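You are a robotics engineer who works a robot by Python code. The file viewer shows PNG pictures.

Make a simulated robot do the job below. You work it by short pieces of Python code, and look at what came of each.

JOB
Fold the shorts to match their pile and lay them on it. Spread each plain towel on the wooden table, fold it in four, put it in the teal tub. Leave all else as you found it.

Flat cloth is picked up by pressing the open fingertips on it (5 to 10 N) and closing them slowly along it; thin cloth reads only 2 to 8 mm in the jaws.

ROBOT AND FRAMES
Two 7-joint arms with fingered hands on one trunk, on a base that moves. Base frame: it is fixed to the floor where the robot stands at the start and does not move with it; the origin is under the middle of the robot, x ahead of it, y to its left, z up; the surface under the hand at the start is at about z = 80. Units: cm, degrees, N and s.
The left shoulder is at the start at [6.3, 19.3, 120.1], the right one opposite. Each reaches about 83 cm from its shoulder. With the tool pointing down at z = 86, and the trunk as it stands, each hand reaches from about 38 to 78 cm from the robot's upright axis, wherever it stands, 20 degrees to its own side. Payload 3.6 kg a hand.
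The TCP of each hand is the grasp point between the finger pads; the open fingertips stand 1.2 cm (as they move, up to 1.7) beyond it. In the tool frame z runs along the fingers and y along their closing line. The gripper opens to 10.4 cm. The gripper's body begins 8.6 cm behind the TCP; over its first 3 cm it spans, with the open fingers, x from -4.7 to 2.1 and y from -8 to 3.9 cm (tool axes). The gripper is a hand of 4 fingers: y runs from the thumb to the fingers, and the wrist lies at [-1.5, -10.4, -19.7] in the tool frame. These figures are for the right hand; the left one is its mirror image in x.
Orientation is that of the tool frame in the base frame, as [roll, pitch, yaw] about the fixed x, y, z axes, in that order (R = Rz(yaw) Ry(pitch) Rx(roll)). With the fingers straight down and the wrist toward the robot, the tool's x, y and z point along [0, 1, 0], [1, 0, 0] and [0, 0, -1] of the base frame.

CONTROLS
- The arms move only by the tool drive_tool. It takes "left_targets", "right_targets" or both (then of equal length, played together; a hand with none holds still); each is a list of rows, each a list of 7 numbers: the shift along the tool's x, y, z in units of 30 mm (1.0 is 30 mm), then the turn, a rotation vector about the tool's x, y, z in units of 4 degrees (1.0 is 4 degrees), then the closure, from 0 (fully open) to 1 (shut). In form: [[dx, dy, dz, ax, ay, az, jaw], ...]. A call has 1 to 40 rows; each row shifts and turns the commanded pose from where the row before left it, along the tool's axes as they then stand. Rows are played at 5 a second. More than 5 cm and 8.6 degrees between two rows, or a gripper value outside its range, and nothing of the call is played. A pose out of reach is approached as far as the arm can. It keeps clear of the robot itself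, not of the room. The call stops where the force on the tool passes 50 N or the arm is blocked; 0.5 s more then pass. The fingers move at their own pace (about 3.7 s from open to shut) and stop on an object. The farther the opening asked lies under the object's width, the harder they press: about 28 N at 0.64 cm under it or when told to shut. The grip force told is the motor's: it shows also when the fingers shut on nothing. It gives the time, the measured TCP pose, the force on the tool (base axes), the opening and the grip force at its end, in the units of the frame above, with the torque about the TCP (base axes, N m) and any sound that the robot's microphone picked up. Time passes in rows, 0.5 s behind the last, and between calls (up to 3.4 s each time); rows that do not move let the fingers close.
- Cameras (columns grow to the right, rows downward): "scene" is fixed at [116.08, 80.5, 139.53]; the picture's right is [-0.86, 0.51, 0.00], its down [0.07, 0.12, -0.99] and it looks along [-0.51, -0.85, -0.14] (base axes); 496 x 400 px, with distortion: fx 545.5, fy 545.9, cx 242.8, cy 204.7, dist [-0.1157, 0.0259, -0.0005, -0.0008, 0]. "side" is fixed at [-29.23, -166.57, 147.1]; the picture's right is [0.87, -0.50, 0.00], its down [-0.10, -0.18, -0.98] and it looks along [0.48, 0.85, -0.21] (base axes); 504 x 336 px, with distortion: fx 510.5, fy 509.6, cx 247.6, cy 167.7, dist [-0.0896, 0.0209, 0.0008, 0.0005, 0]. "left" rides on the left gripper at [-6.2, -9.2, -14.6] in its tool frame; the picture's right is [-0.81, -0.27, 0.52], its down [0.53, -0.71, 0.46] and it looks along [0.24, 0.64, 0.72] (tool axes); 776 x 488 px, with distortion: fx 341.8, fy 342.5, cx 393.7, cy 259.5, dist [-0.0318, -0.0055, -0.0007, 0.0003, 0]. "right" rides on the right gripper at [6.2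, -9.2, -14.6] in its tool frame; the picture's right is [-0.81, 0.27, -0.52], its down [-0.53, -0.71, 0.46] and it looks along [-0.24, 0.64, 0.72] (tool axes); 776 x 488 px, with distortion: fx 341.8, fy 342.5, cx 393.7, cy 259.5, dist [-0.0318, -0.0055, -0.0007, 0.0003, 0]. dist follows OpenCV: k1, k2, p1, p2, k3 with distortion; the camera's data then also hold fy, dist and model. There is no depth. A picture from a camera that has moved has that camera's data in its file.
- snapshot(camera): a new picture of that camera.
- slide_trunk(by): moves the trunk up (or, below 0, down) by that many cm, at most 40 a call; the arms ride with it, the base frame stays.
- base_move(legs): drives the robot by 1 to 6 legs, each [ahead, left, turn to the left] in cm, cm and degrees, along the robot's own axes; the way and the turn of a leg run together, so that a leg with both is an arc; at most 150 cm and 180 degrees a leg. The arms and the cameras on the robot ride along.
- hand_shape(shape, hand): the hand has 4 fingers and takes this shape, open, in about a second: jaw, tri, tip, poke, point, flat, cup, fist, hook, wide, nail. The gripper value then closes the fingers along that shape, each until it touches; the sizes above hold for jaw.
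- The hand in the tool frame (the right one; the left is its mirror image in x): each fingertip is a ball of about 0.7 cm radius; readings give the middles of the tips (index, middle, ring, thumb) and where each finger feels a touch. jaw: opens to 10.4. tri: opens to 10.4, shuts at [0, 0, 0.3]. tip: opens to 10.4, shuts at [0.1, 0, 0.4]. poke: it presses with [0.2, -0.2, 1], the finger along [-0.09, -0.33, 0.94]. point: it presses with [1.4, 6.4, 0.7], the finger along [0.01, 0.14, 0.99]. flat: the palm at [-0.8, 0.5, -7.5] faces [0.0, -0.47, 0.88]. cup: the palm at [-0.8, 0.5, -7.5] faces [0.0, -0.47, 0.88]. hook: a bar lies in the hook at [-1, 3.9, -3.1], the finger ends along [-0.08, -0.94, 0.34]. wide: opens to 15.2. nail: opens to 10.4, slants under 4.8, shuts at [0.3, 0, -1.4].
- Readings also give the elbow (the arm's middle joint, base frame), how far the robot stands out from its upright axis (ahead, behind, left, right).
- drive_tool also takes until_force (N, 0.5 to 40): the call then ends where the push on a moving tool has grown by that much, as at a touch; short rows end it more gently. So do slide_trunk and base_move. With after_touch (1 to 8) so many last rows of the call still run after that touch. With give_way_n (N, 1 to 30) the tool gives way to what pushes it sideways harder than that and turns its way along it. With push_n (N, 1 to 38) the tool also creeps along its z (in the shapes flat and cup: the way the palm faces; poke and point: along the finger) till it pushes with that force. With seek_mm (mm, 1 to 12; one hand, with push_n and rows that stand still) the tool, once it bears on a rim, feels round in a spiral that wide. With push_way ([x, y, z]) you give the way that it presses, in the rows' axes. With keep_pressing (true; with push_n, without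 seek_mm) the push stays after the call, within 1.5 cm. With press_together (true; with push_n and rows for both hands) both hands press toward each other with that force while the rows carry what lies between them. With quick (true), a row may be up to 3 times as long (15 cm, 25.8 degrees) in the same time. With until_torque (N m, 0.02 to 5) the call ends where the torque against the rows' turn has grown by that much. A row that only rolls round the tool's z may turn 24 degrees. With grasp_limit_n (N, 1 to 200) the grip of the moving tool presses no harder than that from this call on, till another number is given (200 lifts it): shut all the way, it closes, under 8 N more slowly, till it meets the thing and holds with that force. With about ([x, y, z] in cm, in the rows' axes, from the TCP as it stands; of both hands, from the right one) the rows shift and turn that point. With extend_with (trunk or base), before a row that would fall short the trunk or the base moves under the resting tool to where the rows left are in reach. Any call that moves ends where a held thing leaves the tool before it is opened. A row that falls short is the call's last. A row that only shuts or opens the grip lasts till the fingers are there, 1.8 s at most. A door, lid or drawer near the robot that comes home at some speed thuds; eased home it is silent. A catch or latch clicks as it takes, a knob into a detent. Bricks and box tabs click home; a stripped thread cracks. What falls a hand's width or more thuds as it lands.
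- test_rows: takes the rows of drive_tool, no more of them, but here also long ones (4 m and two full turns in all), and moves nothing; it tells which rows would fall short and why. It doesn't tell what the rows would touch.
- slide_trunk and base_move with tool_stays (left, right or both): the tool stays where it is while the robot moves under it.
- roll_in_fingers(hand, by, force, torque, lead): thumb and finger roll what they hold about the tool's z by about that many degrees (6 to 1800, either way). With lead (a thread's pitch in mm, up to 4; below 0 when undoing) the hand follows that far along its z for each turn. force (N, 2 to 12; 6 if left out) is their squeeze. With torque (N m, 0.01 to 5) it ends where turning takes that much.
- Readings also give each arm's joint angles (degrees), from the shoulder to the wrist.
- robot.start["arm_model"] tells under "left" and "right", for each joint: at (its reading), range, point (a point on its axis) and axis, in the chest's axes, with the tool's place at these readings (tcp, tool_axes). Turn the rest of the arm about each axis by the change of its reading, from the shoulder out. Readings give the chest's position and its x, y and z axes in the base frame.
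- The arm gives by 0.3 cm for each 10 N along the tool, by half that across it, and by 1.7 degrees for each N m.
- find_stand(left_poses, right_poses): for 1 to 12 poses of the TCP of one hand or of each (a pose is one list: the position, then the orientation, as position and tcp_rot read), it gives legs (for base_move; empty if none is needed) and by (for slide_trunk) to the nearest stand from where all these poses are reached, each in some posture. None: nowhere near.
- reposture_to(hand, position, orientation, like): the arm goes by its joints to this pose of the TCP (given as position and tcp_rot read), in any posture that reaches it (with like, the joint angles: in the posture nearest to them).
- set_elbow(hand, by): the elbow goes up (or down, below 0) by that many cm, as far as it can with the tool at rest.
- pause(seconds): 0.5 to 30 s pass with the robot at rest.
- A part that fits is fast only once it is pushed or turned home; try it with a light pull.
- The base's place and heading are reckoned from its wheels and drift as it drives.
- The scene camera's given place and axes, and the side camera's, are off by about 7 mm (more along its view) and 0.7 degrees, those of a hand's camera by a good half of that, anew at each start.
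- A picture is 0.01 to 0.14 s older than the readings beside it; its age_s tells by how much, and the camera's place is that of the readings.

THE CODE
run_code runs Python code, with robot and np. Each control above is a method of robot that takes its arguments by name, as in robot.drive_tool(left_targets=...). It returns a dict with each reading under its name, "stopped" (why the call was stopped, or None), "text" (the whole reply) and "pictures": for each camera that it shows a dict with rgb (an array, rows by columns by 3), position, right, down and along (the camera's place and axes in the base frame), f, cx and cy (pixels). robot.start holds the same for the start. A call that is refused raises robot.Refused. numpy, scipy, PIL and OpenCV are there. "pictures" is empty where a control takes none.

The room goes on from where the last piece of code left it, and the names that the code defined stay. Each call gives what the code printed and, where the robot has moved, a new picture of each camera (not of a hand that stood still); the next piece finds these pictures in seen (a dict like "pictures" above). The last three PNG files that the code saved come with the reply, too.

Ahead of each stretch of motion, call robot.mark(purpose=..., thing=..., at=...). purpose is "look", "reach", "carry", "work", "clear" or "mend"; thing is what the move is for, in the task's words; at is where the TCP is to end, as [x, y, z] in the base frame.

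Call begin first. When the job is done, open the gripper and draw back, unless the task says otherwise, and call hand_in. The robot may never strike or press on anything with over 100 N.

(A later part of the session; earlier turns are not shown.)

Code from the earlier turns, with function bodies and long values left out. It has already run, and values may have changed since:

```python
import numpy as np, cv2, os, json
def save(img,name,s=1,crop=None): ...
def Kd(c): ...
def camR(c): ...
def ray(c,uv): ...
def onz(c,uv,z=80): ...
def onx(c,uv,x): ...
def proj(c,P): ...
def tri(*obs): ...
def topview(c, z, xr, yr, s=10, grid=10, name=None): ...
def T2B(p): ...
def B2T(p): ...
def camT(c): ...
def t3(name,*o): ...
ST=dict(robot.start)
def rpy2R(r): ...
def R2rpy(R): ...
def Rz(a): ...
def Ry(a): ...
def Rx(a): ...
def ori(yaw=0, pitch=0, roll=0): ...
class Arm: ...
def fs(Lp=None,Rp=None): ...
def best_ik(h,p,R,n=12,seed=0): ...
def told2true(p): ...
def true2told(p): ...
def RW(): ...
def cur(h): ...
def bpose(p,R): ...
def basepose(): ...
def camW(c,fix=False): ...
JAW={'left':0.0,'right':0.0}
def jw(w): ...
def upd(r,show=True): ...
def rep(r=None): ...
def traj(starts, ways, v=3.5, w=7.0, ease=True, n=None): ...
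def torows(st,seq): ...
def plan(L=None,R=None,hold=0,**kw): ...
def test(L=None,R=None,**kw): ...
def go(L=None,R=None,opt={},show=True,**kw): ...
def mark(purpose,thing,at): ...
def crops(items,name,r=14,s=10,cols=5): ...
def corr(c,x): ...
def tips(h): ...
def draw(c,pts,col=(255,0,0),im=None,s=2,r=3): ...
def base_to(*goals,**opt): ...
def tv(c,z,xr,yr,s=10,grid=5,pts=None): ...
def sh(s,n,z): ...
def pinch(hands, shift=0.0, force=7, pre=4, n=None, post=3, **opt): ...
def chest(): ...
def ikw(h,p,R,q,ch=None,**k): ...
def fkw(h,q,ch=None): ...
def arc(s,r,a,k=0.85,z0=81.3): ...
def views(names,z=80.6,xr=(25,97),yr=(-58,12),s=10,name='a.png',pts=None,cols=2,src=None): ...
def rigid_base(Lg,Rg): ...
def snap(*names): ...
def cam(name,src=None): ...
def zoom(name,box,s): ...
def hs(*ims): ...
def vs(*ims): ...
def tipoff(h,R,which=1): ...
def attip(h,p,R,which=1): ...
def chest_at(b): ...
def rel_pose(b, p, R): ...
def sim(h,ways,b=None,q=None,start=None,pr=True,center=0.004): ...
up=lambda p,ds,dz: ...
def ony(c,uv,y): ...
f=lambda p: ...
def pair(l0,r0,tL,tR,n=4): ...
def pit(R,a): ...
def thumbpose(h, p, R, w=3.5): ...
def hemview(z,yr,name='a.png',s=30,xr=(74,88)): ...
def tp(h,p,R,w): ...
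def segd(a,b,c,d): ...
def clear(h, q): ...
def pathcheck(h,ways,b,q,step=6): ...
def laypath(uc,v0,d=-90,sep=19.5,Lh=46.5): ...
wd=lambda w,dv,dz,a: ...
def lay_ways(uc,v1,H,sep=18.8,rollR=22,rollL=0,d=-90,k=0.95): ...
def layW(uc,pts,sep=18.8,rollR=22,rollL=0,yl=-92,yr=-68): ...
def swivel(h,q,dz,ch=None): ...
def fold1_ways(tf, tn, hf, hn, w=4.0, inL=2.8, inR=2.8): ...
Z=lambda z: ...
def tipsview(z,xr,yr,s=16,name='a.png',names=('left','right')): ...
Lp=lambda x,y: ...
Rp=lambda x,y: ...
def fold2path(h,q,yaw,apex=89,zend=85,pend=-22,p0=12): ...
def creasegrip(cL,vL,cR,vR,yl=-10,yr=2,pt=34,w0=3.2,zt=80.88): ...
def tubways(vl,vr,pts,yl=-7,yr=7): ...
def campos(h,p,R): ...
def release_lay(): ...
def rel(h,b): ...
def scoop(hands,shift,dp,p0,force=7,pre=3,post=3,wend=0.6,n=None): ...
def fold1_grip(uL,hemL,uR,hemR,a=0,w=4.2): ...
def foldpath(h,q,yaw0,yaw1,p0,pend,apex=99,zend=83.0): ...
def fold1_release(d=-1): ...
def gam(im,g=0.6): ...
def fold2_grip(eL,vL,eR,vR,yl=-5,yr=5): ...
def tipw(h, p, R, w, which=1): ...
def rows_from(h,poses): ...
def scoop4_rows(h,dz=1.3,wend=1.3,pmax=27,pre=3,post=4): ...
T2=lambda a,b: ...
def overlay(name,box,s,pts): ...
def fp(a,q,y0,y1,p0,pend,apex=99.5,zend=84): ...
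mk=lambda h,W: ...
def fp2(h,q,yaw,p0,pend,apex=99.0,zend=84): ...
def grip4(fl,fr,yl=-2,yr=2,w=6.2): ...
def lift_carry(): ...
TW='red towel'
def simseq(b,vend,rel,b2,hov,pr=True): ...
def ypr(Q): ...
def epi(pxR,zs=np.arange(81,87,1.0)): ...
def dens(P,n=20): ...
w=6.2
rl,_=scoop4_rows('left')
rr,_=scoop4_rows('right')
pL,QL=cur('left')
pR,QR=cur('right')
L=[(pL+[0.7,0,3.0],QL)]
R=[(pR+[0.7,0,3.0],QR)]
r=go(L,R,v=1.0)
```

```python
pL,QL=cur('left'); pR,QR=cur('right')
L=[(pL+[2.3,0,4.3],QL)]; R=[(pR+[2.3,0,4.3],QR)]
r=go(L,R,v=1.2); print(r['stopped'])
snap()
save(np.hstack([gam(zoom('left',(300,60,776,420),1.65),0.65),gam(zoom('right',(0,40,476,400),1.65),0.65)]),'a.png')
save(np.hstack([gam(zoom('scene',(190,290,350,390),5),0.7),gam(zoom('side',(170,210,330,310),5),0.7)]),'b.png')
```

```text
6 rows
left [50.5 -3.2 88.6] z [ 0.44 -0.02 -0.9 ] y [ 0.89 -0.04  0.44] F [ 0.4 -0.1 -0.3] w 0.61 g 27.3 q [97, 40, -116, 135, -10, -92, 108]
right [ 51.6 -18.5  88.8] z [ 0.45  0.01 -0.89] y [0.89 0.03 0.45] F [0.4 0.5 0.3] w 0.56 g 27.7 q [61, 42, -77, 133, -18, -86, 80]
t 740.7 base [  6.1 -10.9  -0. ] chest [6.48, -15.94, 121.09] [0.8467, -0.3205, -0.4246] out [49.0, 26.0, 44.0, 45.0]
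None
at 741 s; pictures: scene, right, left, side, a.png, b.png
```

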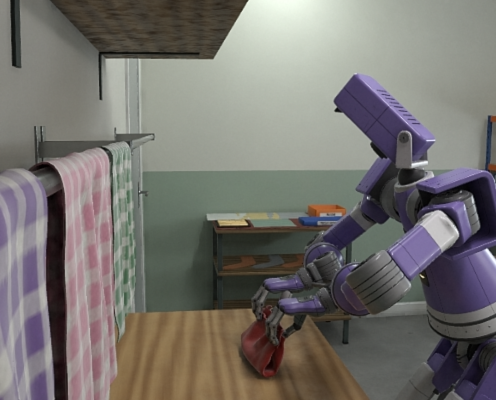

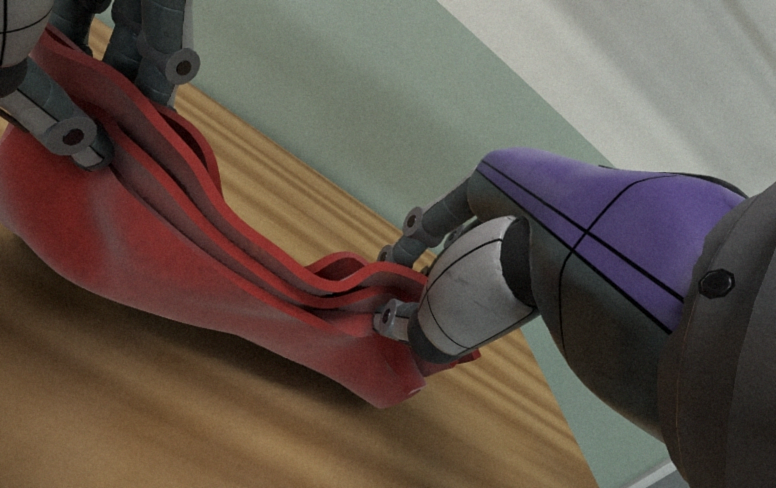

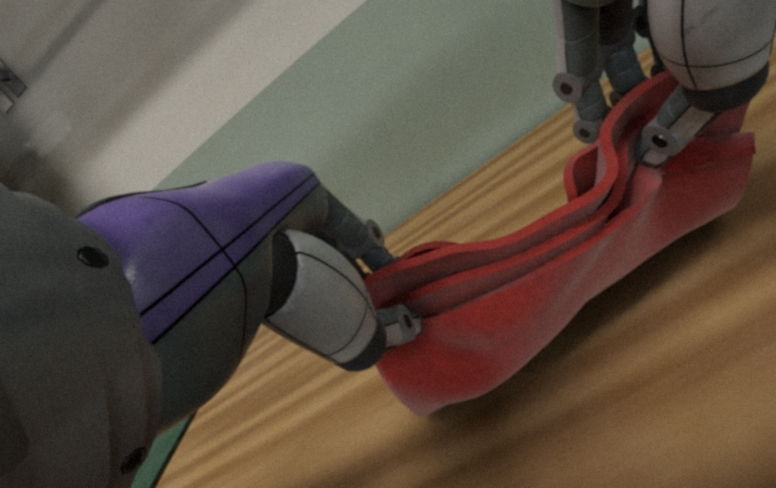

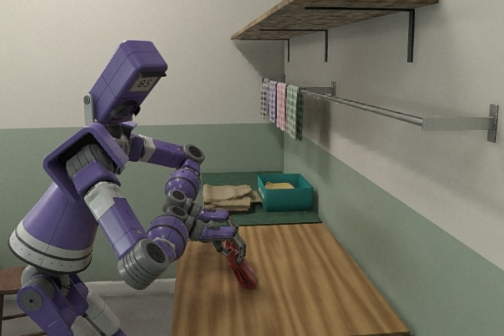

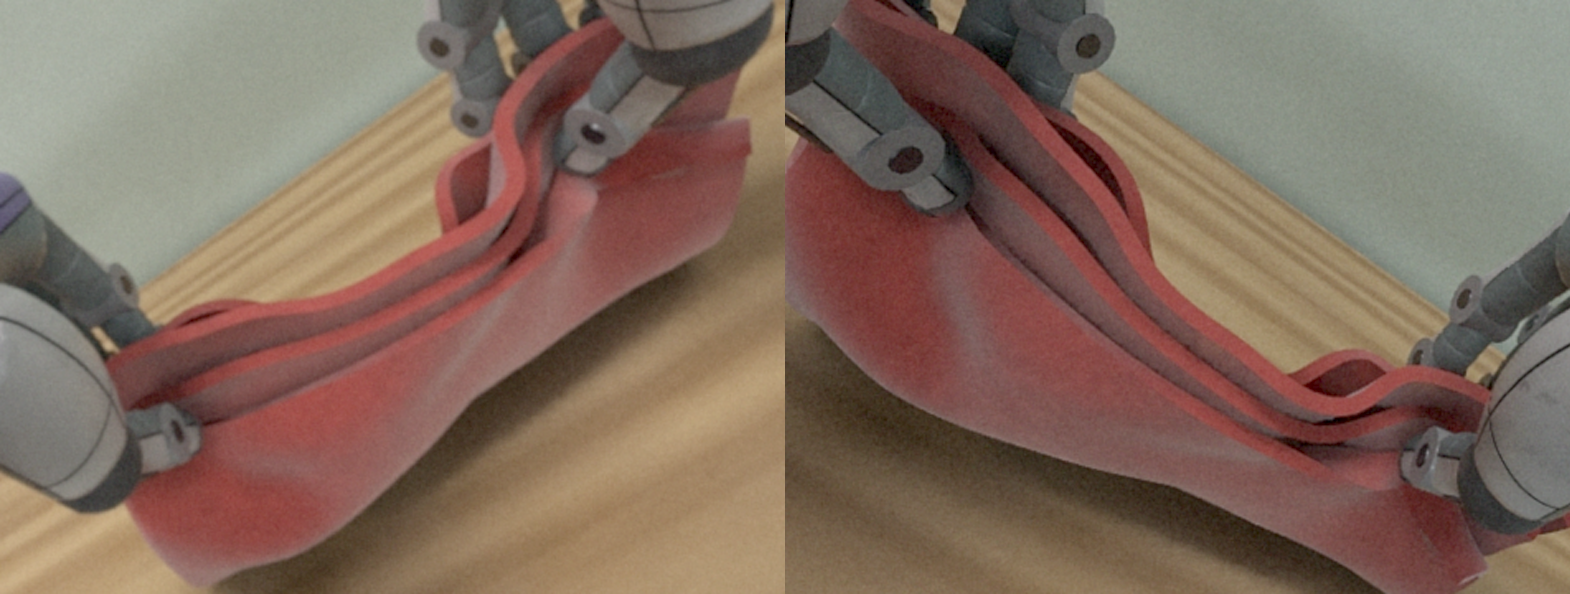

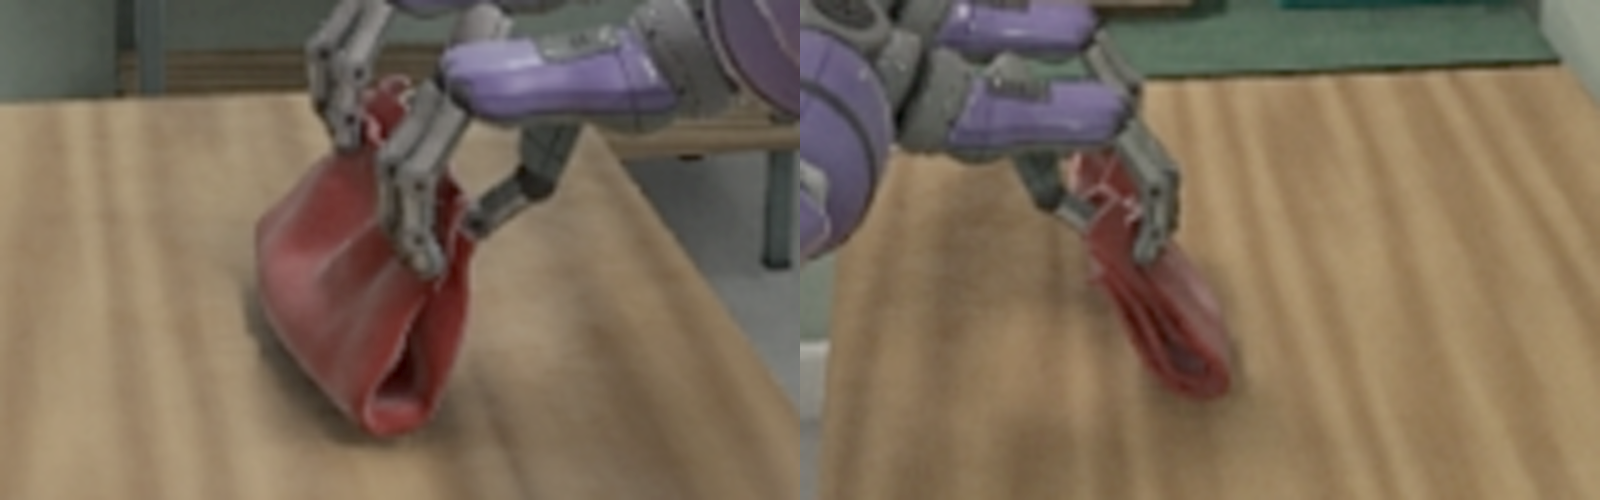

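```python
mark('carry',TW,(79.7,78.6,91))
r=lift_carry(); print(r.get('stopped'))
snap()
save(np.hstack([gam(zoom('left',(300,60,776,488),1.65),0.65),gam(zoom('right',(0,40,476,468),1.65),0.65)]),'a.png')
```

```text
12 rows: every row is in reach
left fingertips at the last pose, as now bent (base frame): [[60.1, -16.6, 105.5], [60.7, -14.8, 105.4], [60.8, -13.0, 105.3], [58.7, -15.7, 104.7]]
right fingertips at the last pose, as now bent (base frame): [[55.3, -29.0, 105.5], [54.7, -31.2, 105.5], [53.5, -32.7, 105.4], [53.7, -29.5, 104.7]]
12 rows
left [ 60.1   8.2 105. ] z [ 0.65 -0.04 -0.76] y [ 0.76 -0.04  0.65] F [ 0.  -0.3 -0.4] w 0.54 g 28.5 q [116, 68, -108, 136, -3, -65, 97]
right [ 60.1  -7.3 105.1] z [ 0.64  0.05 -0.76] y [0.76 0.05 0.65] F [-0.   0.3  0.1] w 0.53 g 28.1 q [81, 18, -71, 122, -13, -94, 68]
t 743.8 base [  6.1 -10.9  -0. ] chest [6.48, -15.94, 121.06] [0.8466, -0.3204, -0.425] out [56.0, 26.0, 54.0, 33.0]
None
at 744 s; pictures: scene, right, left, side, a.png
```

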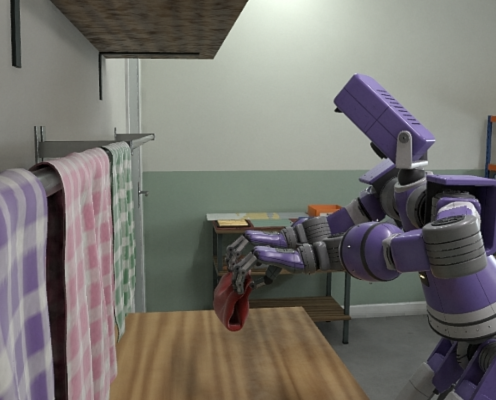

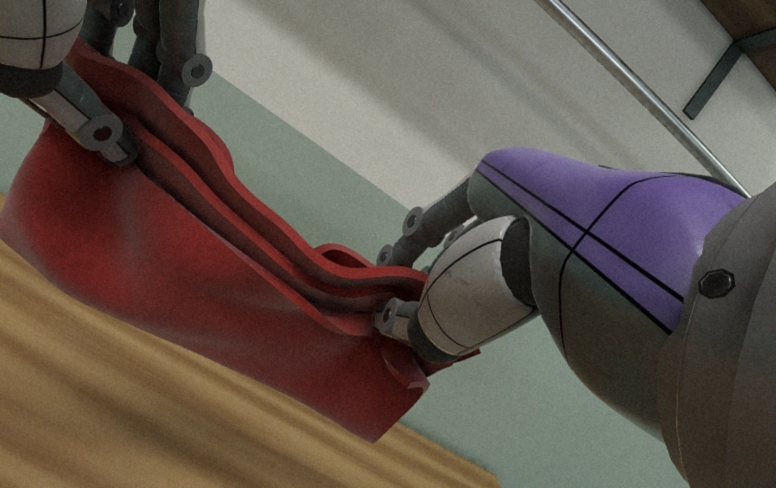

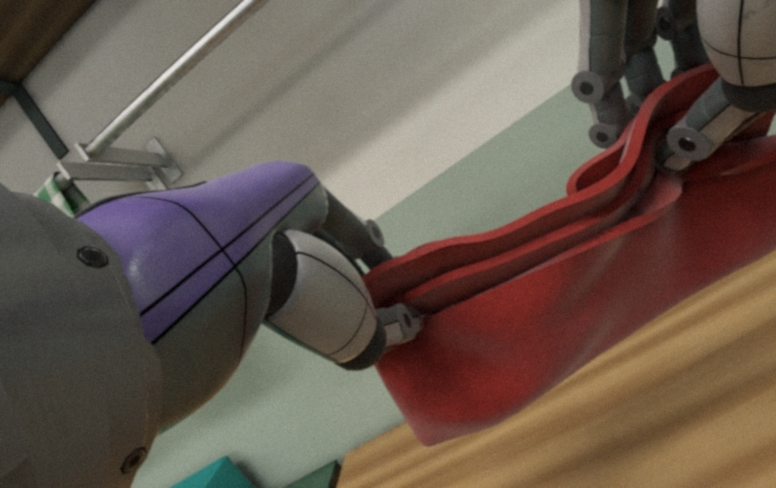

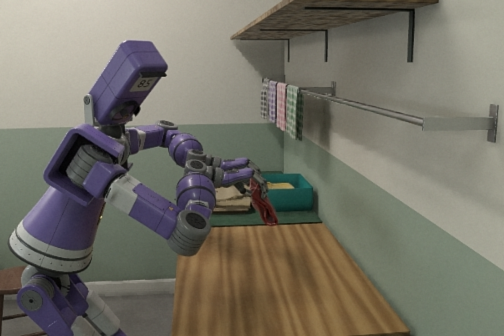

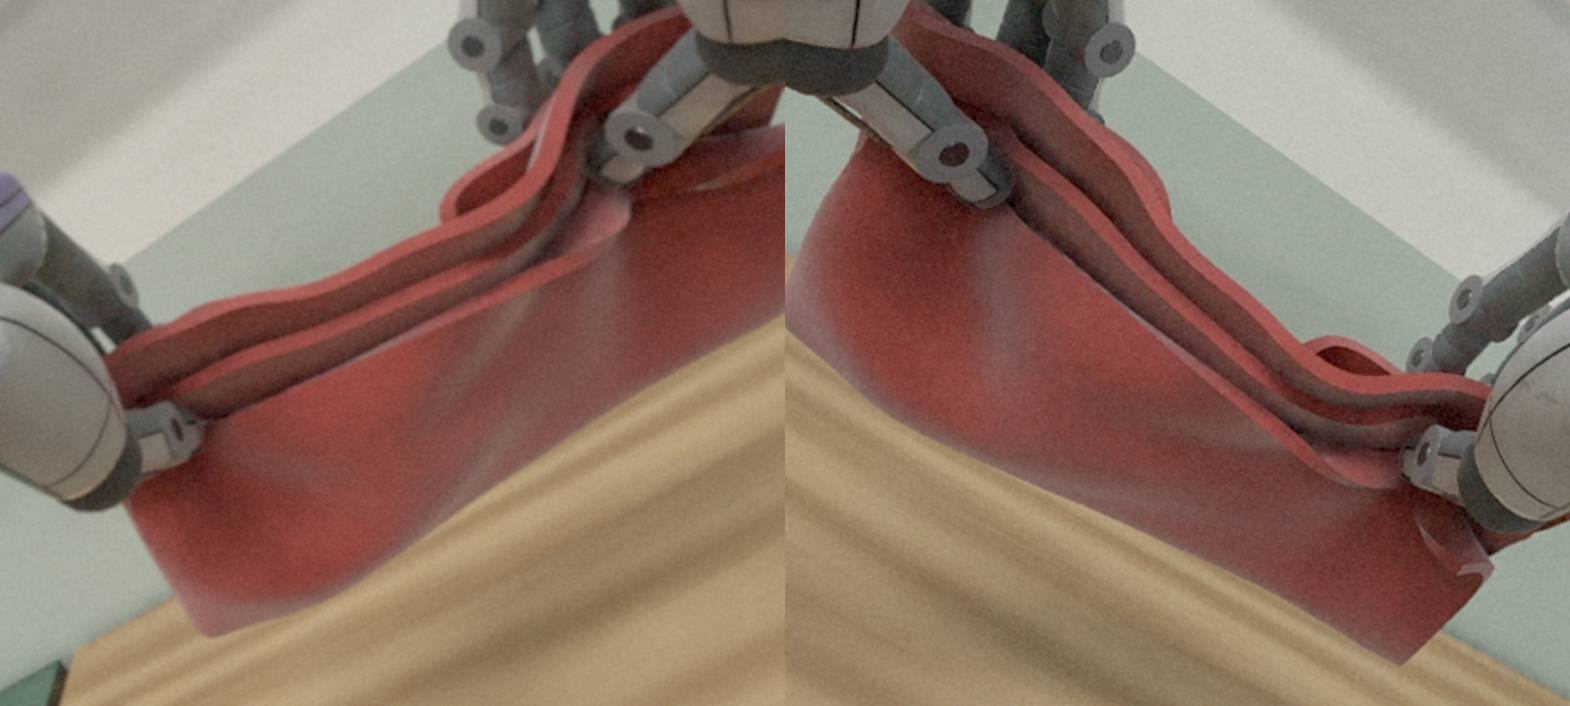

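```python
r=base_to((7.3,54,0),(19.3,59.3,0)); print(r['stopped'])
snap()
views(['left','right'],z=92,xr=(60,98),yr=(50,94),s=17,name='a.png',pts=np.vstack([tips('left'),tips('right')]))
views(['left','right'],z=88.5,xr=(60,98),yr=(50,94),s=17,name='b.png',pts=np.vstack([tips('left'),tips('right')]))
```

```text
left [ 73.2  77.  105. ] z [ 0.64 -0.04 -0.76] y [ 0.76 -0.04  0.64] F [ 0.3 -0.2 -0.3] w 0.53 g 28.3 q [116, 68, -107, 136, -3, -65, 97]
right [ 73.2  61.5 105. ] z [ 0.64  0.04 -0.76] y [0.76 0.05 0.65] F [0.5 0.5 0. ] w 0.53 g 27.8 q [81, 18, -71, 122, -13, -94, 68]
t 751.4 base [19.3 57.7 -0.1] chest [43.19, 43.96, 121.05] [0.8446, -0.3245, -0.4258] out [56.0, 26.0, 54.0, 33.0]
None
at 752 s; pictures: scene, right, left, side, a.png, b.png
```

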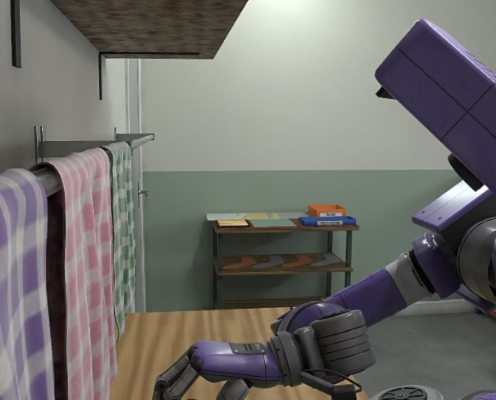

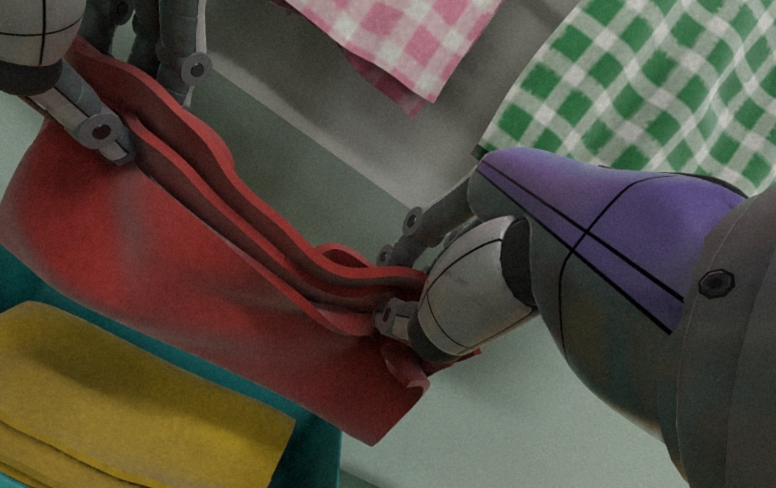

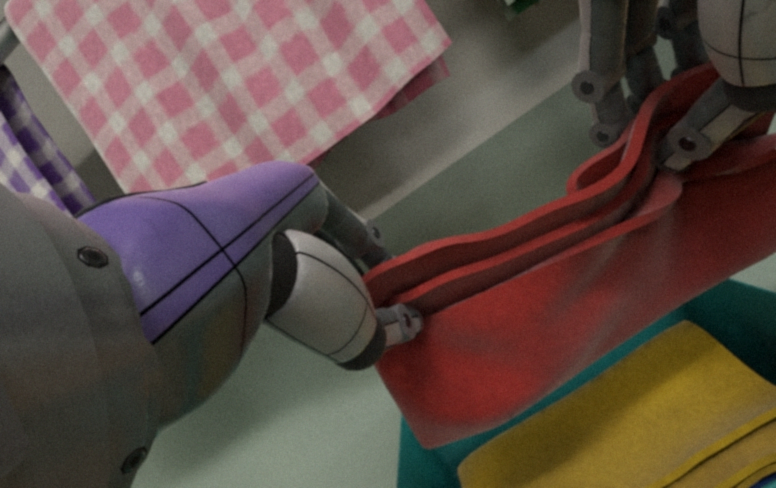

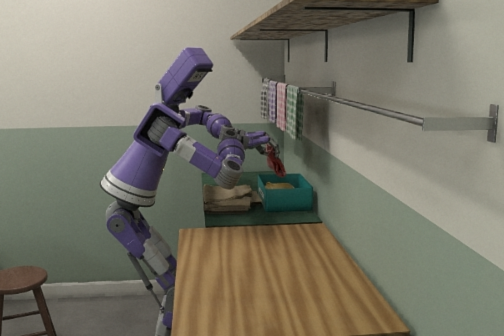

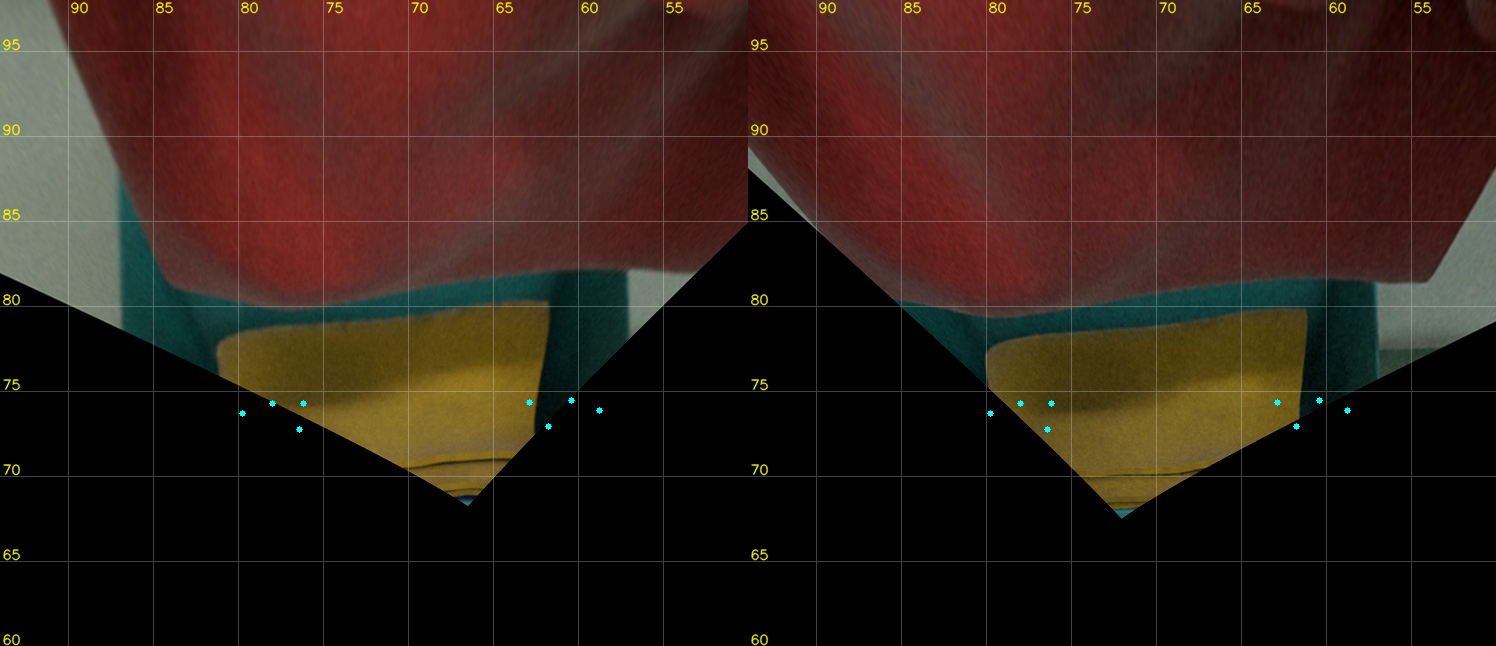

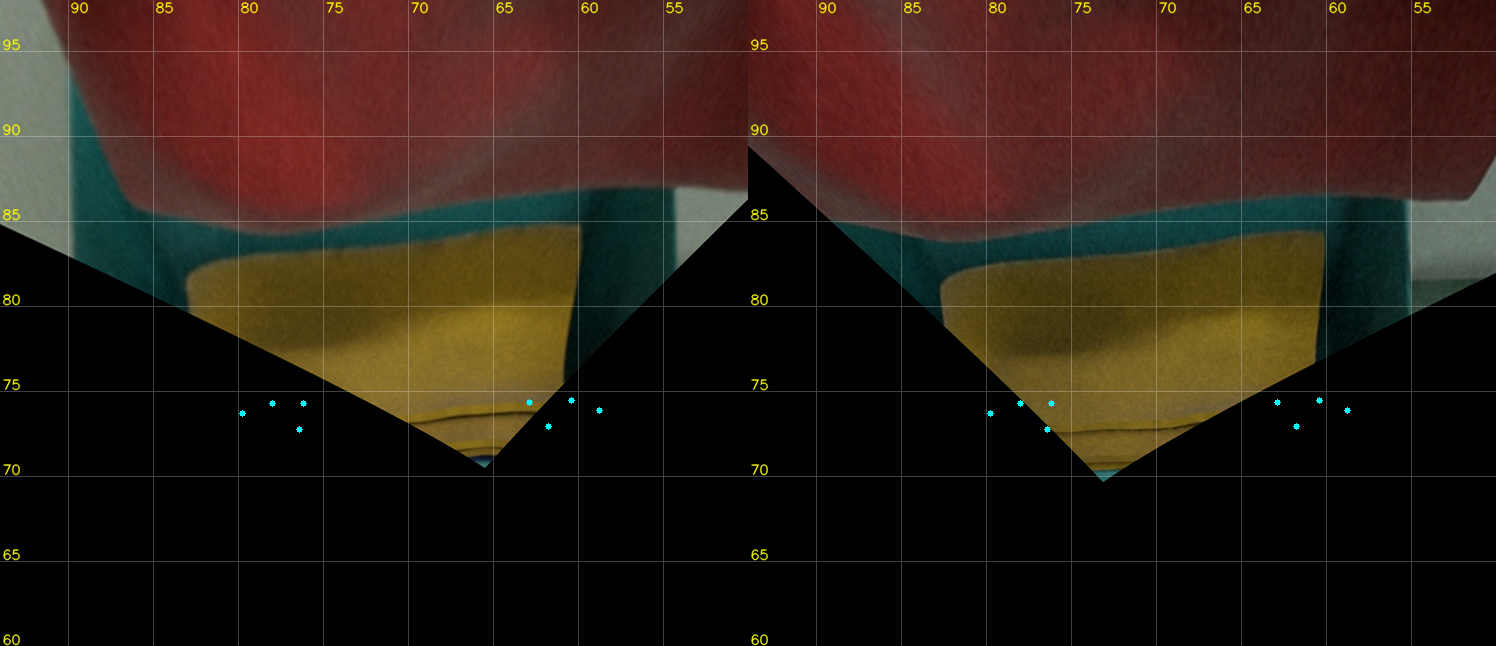

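```python
print('yellow far right',T2((688,321),(295,421)))
print('yellow far left',T2((459,466),(24,302)))
print('red left low',T2((424,447),(0,240)))
print('red right low',onz(cam('right'),(374,445),96), tri((cam('right'),(374,445)),(cam('side'),(283,177))))
for px in [(258,177),(305,175),(313,188),(266,191)]: print(px,onz(cam('side'),px,92).round(1))
print('green hem',T2((516,14),(478,152)),'pink',T2((451,41),(433,101)))
save(gam(zoom('side',(220,120,330,220),8),0.7),'a.png')
vl,vr=79.4,63.9
pts=[(76.3,104.0,40),(80.3,101.0,36),(82.0,97.9,30),(81.7,95.4,26),(80.2,93.0,17),(78.3,91.1,8)]
L,R=tubways(vl,vr,pts,yl=-2,yr=4)
r=test(L,R,v=1.7,w=4); sim('left',L); sim('right',R)
```

```text
yellow far right (array([83.1, 60.4, 89.4]), [0.08, 0.08])
yellow far left (array([80.6, 82.4, 89.1]), [0.29, 0.29])
red left low (array([74.7, 80.9, 96.7]), [0.22, 0.22])
red right low [76.06270804 56.55838931 96.        ] (array([78.3, 55.8, 95.5]), [0.94, 0.94])
(258, 177) [70.2 75.8 92. ]
(305, 175) [93.9 77.5 92. ]
(313, 188) [91.6 51.1 92. ]
(266, 191) [70.1 48.3 92. ]
green hem (array([ 79.4,  61.8, 115.7]), [0.12, 0.12]) pink (array([ 78.1,  66.1, 116.2]), [0.02, 0.02])
15 rows: every row is in reach
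left fingertips at the last pose, as now bent (base frame): [[102.4, 43.4, 90.9], [102.9, 45.3, 90.9], [103.1, 47.0, 91.1], [100.9, 44.4, 91.1]]
right fingertips at the last pose, as now bent (base frame): [[97.7, 31.1, 91.0], [96.9, 28.7, 90.9], [95.8, 27.4, 91.2], [95.8, 30.6, 91.0]]
  left [ 76.  79. 104.] q [115, 68, -107, 129, -3, -59, 97] err 0.0 elbow [ 40. 105. 119.]
  left [ 80.  79. 101.] q [113, 62, -106, 118, 1, -53, 97] err 0.0 elbow [ 43. 103. 119.]
  left [82. 79. 98.] q [113, 58, -107, 111, 8, -49, 93] err 0.0 elbow [ 45. 102. 119.]
  left [82. 79. 95.] q [112, 57, -108, 108, 11, -48, 92] err 0.0 elbow [ 45. 102. 118.]
  left [80. 79. 93.] q [115, 55, -110, 107, 24, -47, 84] err 0.0 elbow [ 46. 101. 119.]
  left [78. 79. 91.] q [117, 54, -112, 105, 38, -48, 76] err 0.0 elbow [ 46. 101. 120.]
  right [ 76.  64. 104.] q [82, 14, -71, 112, -13, -88, 69] err 0.0 elbow [ 52.  34. 104.]
  right [ 80.  64. 101.] q [82, 13, -70, 102, -9, -80, 69] err 0.0 elbow [ 52.  34. 104.]
  right [82. 64. 98.] q [82, 12, -69, 95, -4, -77, 68] err 0.0 elbow [ 52.  35. 104.]
  right [82. 64. 95.] q [81, 11, -69, 92, -1, -76, 67] err 0.0 elbow [ 52.  35. 104.]
  right [80. 64. 93.] q [81, 10, -67, 90, 7, -79, 64] err 0.0 elbow [ 52.  36. 104.]
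  right [78. 64. 91.] q [81, 9, -66, 88, 15, -82, 61] err 0.0 elbow [ 52.  36. 104.]
at 752 s; pictures: scene, side, a.png
```

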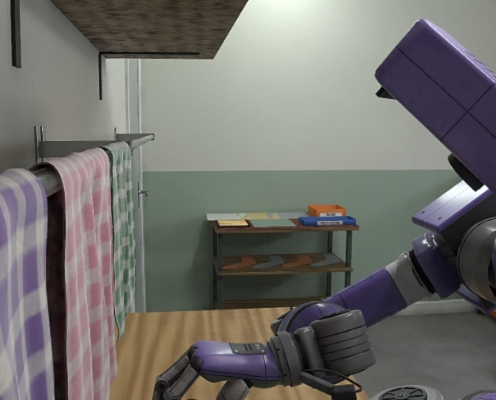

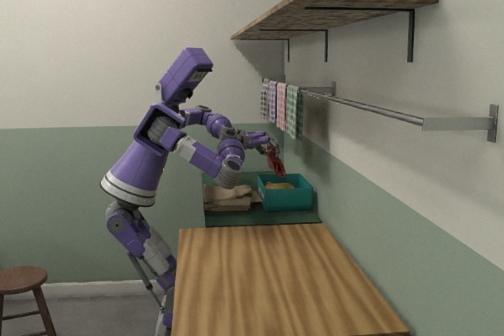

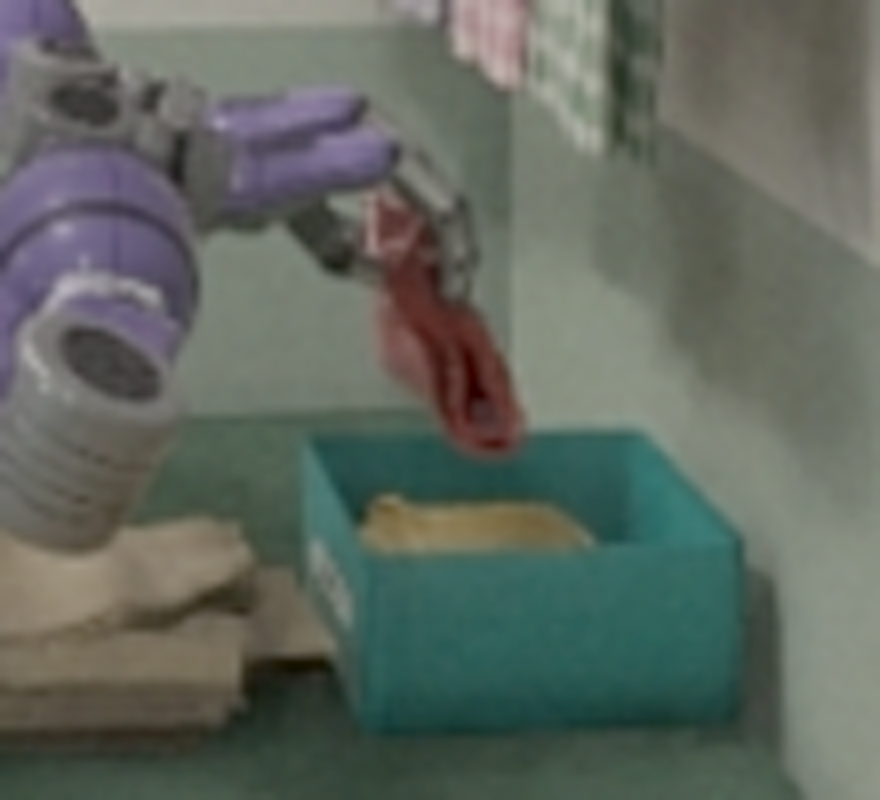

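```python
vl,vr=79.4,63.9
pts=[(75.8,104.0,40),(79.3,101.2,36),(80.8,98.4,30),(80.6,95.9,26),(79.3,93.4,17),(77.6,91.6,8)]
L,R=tubways(vl,vr,pts,yl=-2,yr=4)
r=test(L,R,v=1.7,w=4)
if 'every row' in r['text']:
    mark('carry',TW,L[-1][0])
    r=go(L,R,v=1.7,w=4); print(r['stopped'])
    snap()
    save(gam(zoom('side',(220,120,330,220),8),0.7),'a.png')
    views(['left','right'],z=89.5,xr=(62,94),yr=(52,92),s=19,name='b.png',pts=np.vstack([tips('left'),tips('right')]))
```

```text
15 rows: every row is in reach
left fingertips at the last pose, as now bent (base frame): [[101.7, 43.7, 91.5], [102.2, 45.5, 91.4], [102.4, 47.3, 91.7], [100.2, 44.6, 91.6]]
right fingertips at the last pose, as now bent (base frame): [[97.1, 31.3, 91.5], [96.2, 29.0, 91.4], [95.2, 27.6, 91.7], [95.1, 30.9, 91.5]]
15 rows
left [77.6 79.4 91.8] z [ 0.14 -0.01 -0.99] y [ 0.99 -0.03  0.14] F [ 0.1 -0.5  0. ] w 0.44 g 27.9 q [121, 54, -117, 107, 38, -47, 79]
right [77.5 63.9 91.6] z [ 0.14  0.01 -0.99] y [0.99 0.07 0.14] F [0.2 0.6 0.3] w 0.19 g 27.7 q [81, 9, -65, 91, 15, -84, 61]
t 755.4 base [19.3 57.7 -0.1] chest [43.12, 43.95, 121.03] [0.8448, -0.3244, -0.4255] out [63.0, 26.0, 51.0, 28.0]
None
at 756 s; pictures: scene, right, left, side, a.png, b.png
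```

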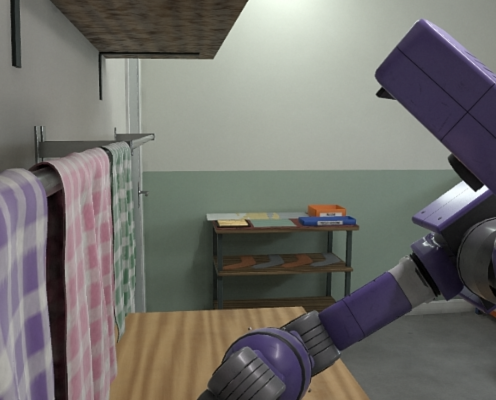

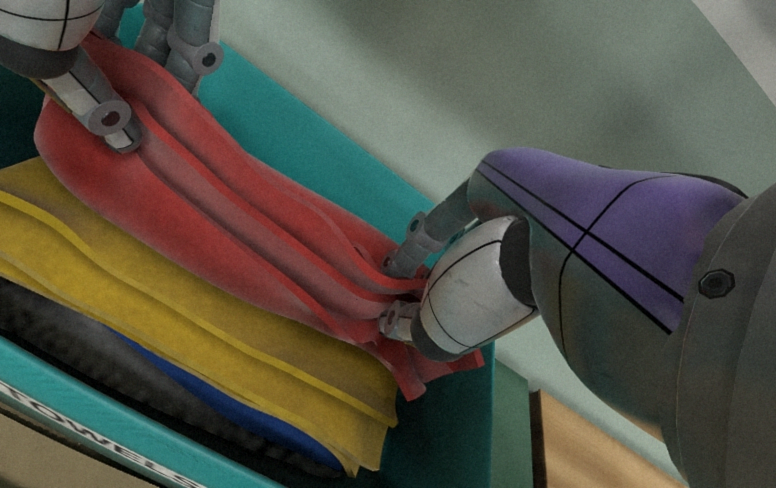

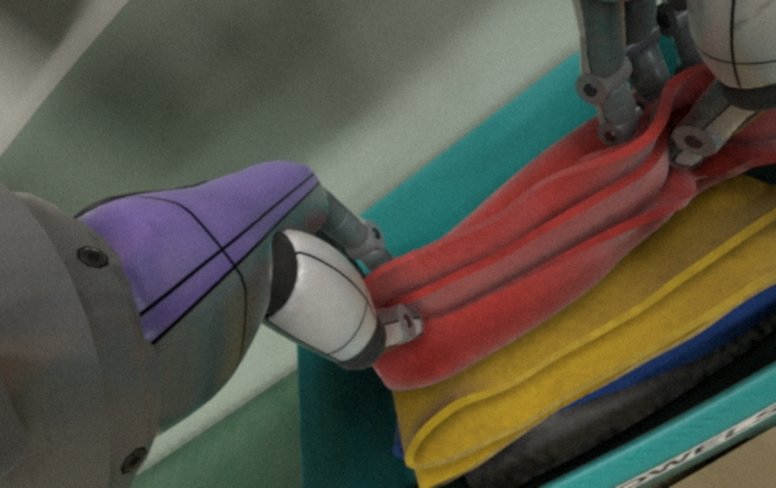

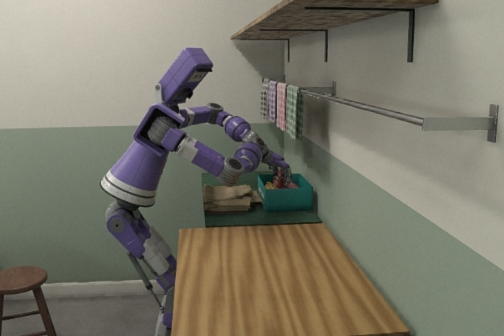

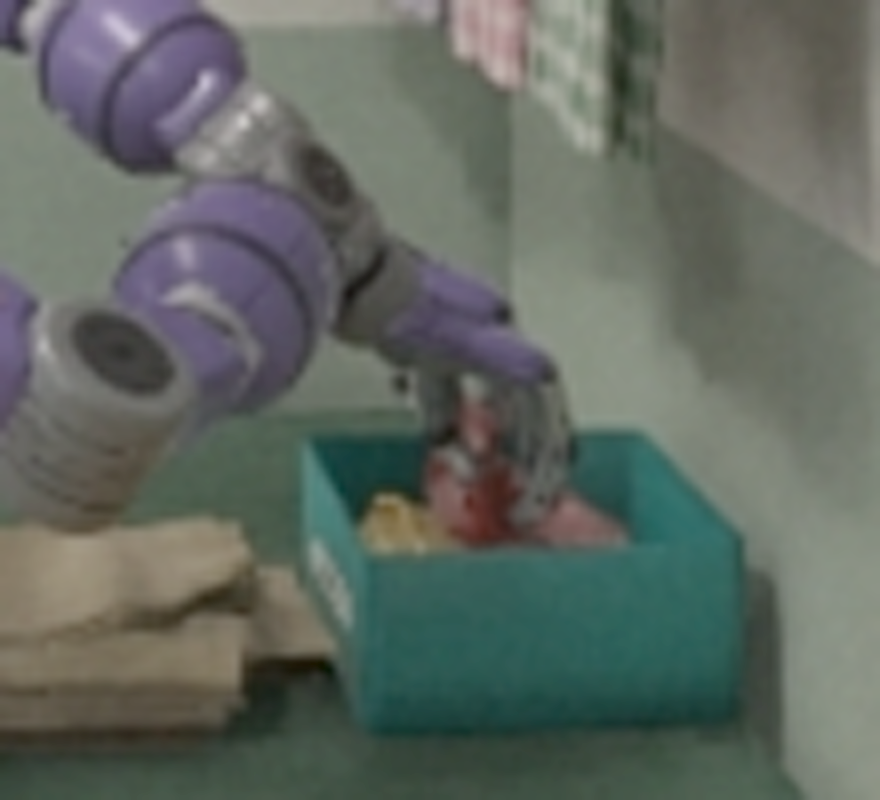

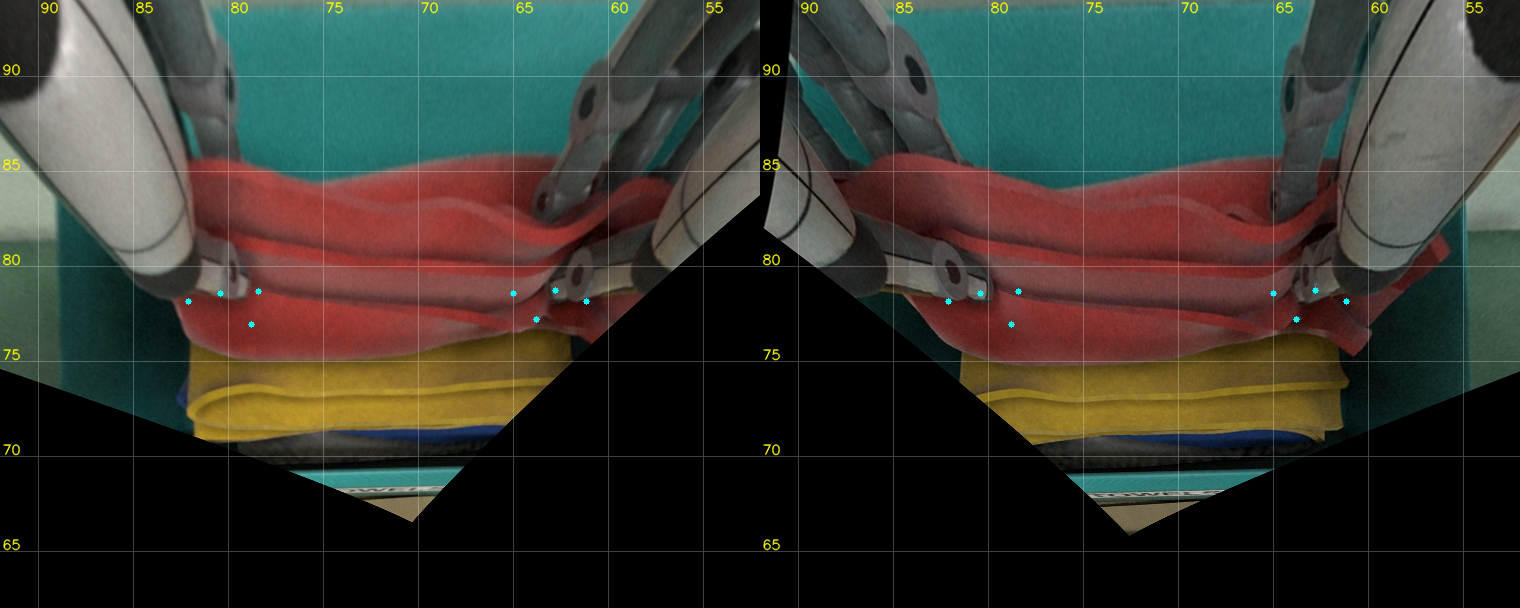

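```python
pL=np.array(L[-1][0],float); pR=np.array(R[-1][0],float)
st=[(-1.6,0.1,6,1.8),(-3.0,0.4,1,3.6),(-3.9,0.6,-4,4.4)]
L2=[(pL+[du,0,dz],ori(-2,p),jw(w)) for du,dz,p,w in st]; R2=[(pR+[du,0,dz],ori(4,p),jw(w)) for du,dz,p,w in st]
r=test(L2,R2,n=10,ease=False)
if 'every row' in r['text']:
    mark('clear',TW,L2[-1][0]+[0,0,11])
    r=go(L2,R2,n=10,ease=False); print(r['stopped']); print(tips('left').round(1),tips('right').round(1))
    snap()
    save(gam(zoom('side',(220,120,330,220),8),0.7),'a.png')
    views(['left','right'],z=91,xr=(62,94),yr=(52,92),s=19,name='b.png',pts=np.vstack([tips('left'),tips('right')]))
```

```text
10 rows: every row is in reach
left fingertips at the last pose, as now bent (base frame): [[97.9, 45.1, 91.7], [98.5, 46.9, 91.7], [98.7, 48.7, 92.0], [96.5, 46.0, 92.1]]
right fingertips at the last pose, as now bent (base frame): [[93.1, 32.5, 91.7], [92.5, 30.4, 91.7], [91.5, 29.0, 92.1], [91.4, 31.8, 92.2]]
10 rows
left [73.7 79.4 92.2] z [-0.07  0.01 -1.  ] y [ 1.   -0.03 -0.07] F [0.4 0.1 0.2] w 4.25 g 0.0 q [126, 54, -118, 108, 58, -52, 67]
right [73.8 63.9 92.2] z [-0.07 -0.01 -1.  ] y [ 1.    0.07 -0.07] F [ 0.1 -0.1  0.3] w 4.32 g 0.1 q [82, 7, -61, 91, 25, -94, 58]
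t 758.2 base [19.3 57.7 -0.1] chest [43.12, 43.95, 121.03] [0.8448, -0.3244, -0.4255] out [61.0, 26.0, 51.0, 27.0]
None
[[76.5 78.7 91.6]
 [76.6 80.3 91.5]
 [76.7 82.1 92. ]
 [70.8 79.5 92.1]] [[76.6 64.7 91.6]
 [76.7 63.  91.6]
 [76.9 61.4 92. ]
 [70.8 63.6 92.1]]
at 758 s; pictures: scene, right, left, side, a.png, b.png
```

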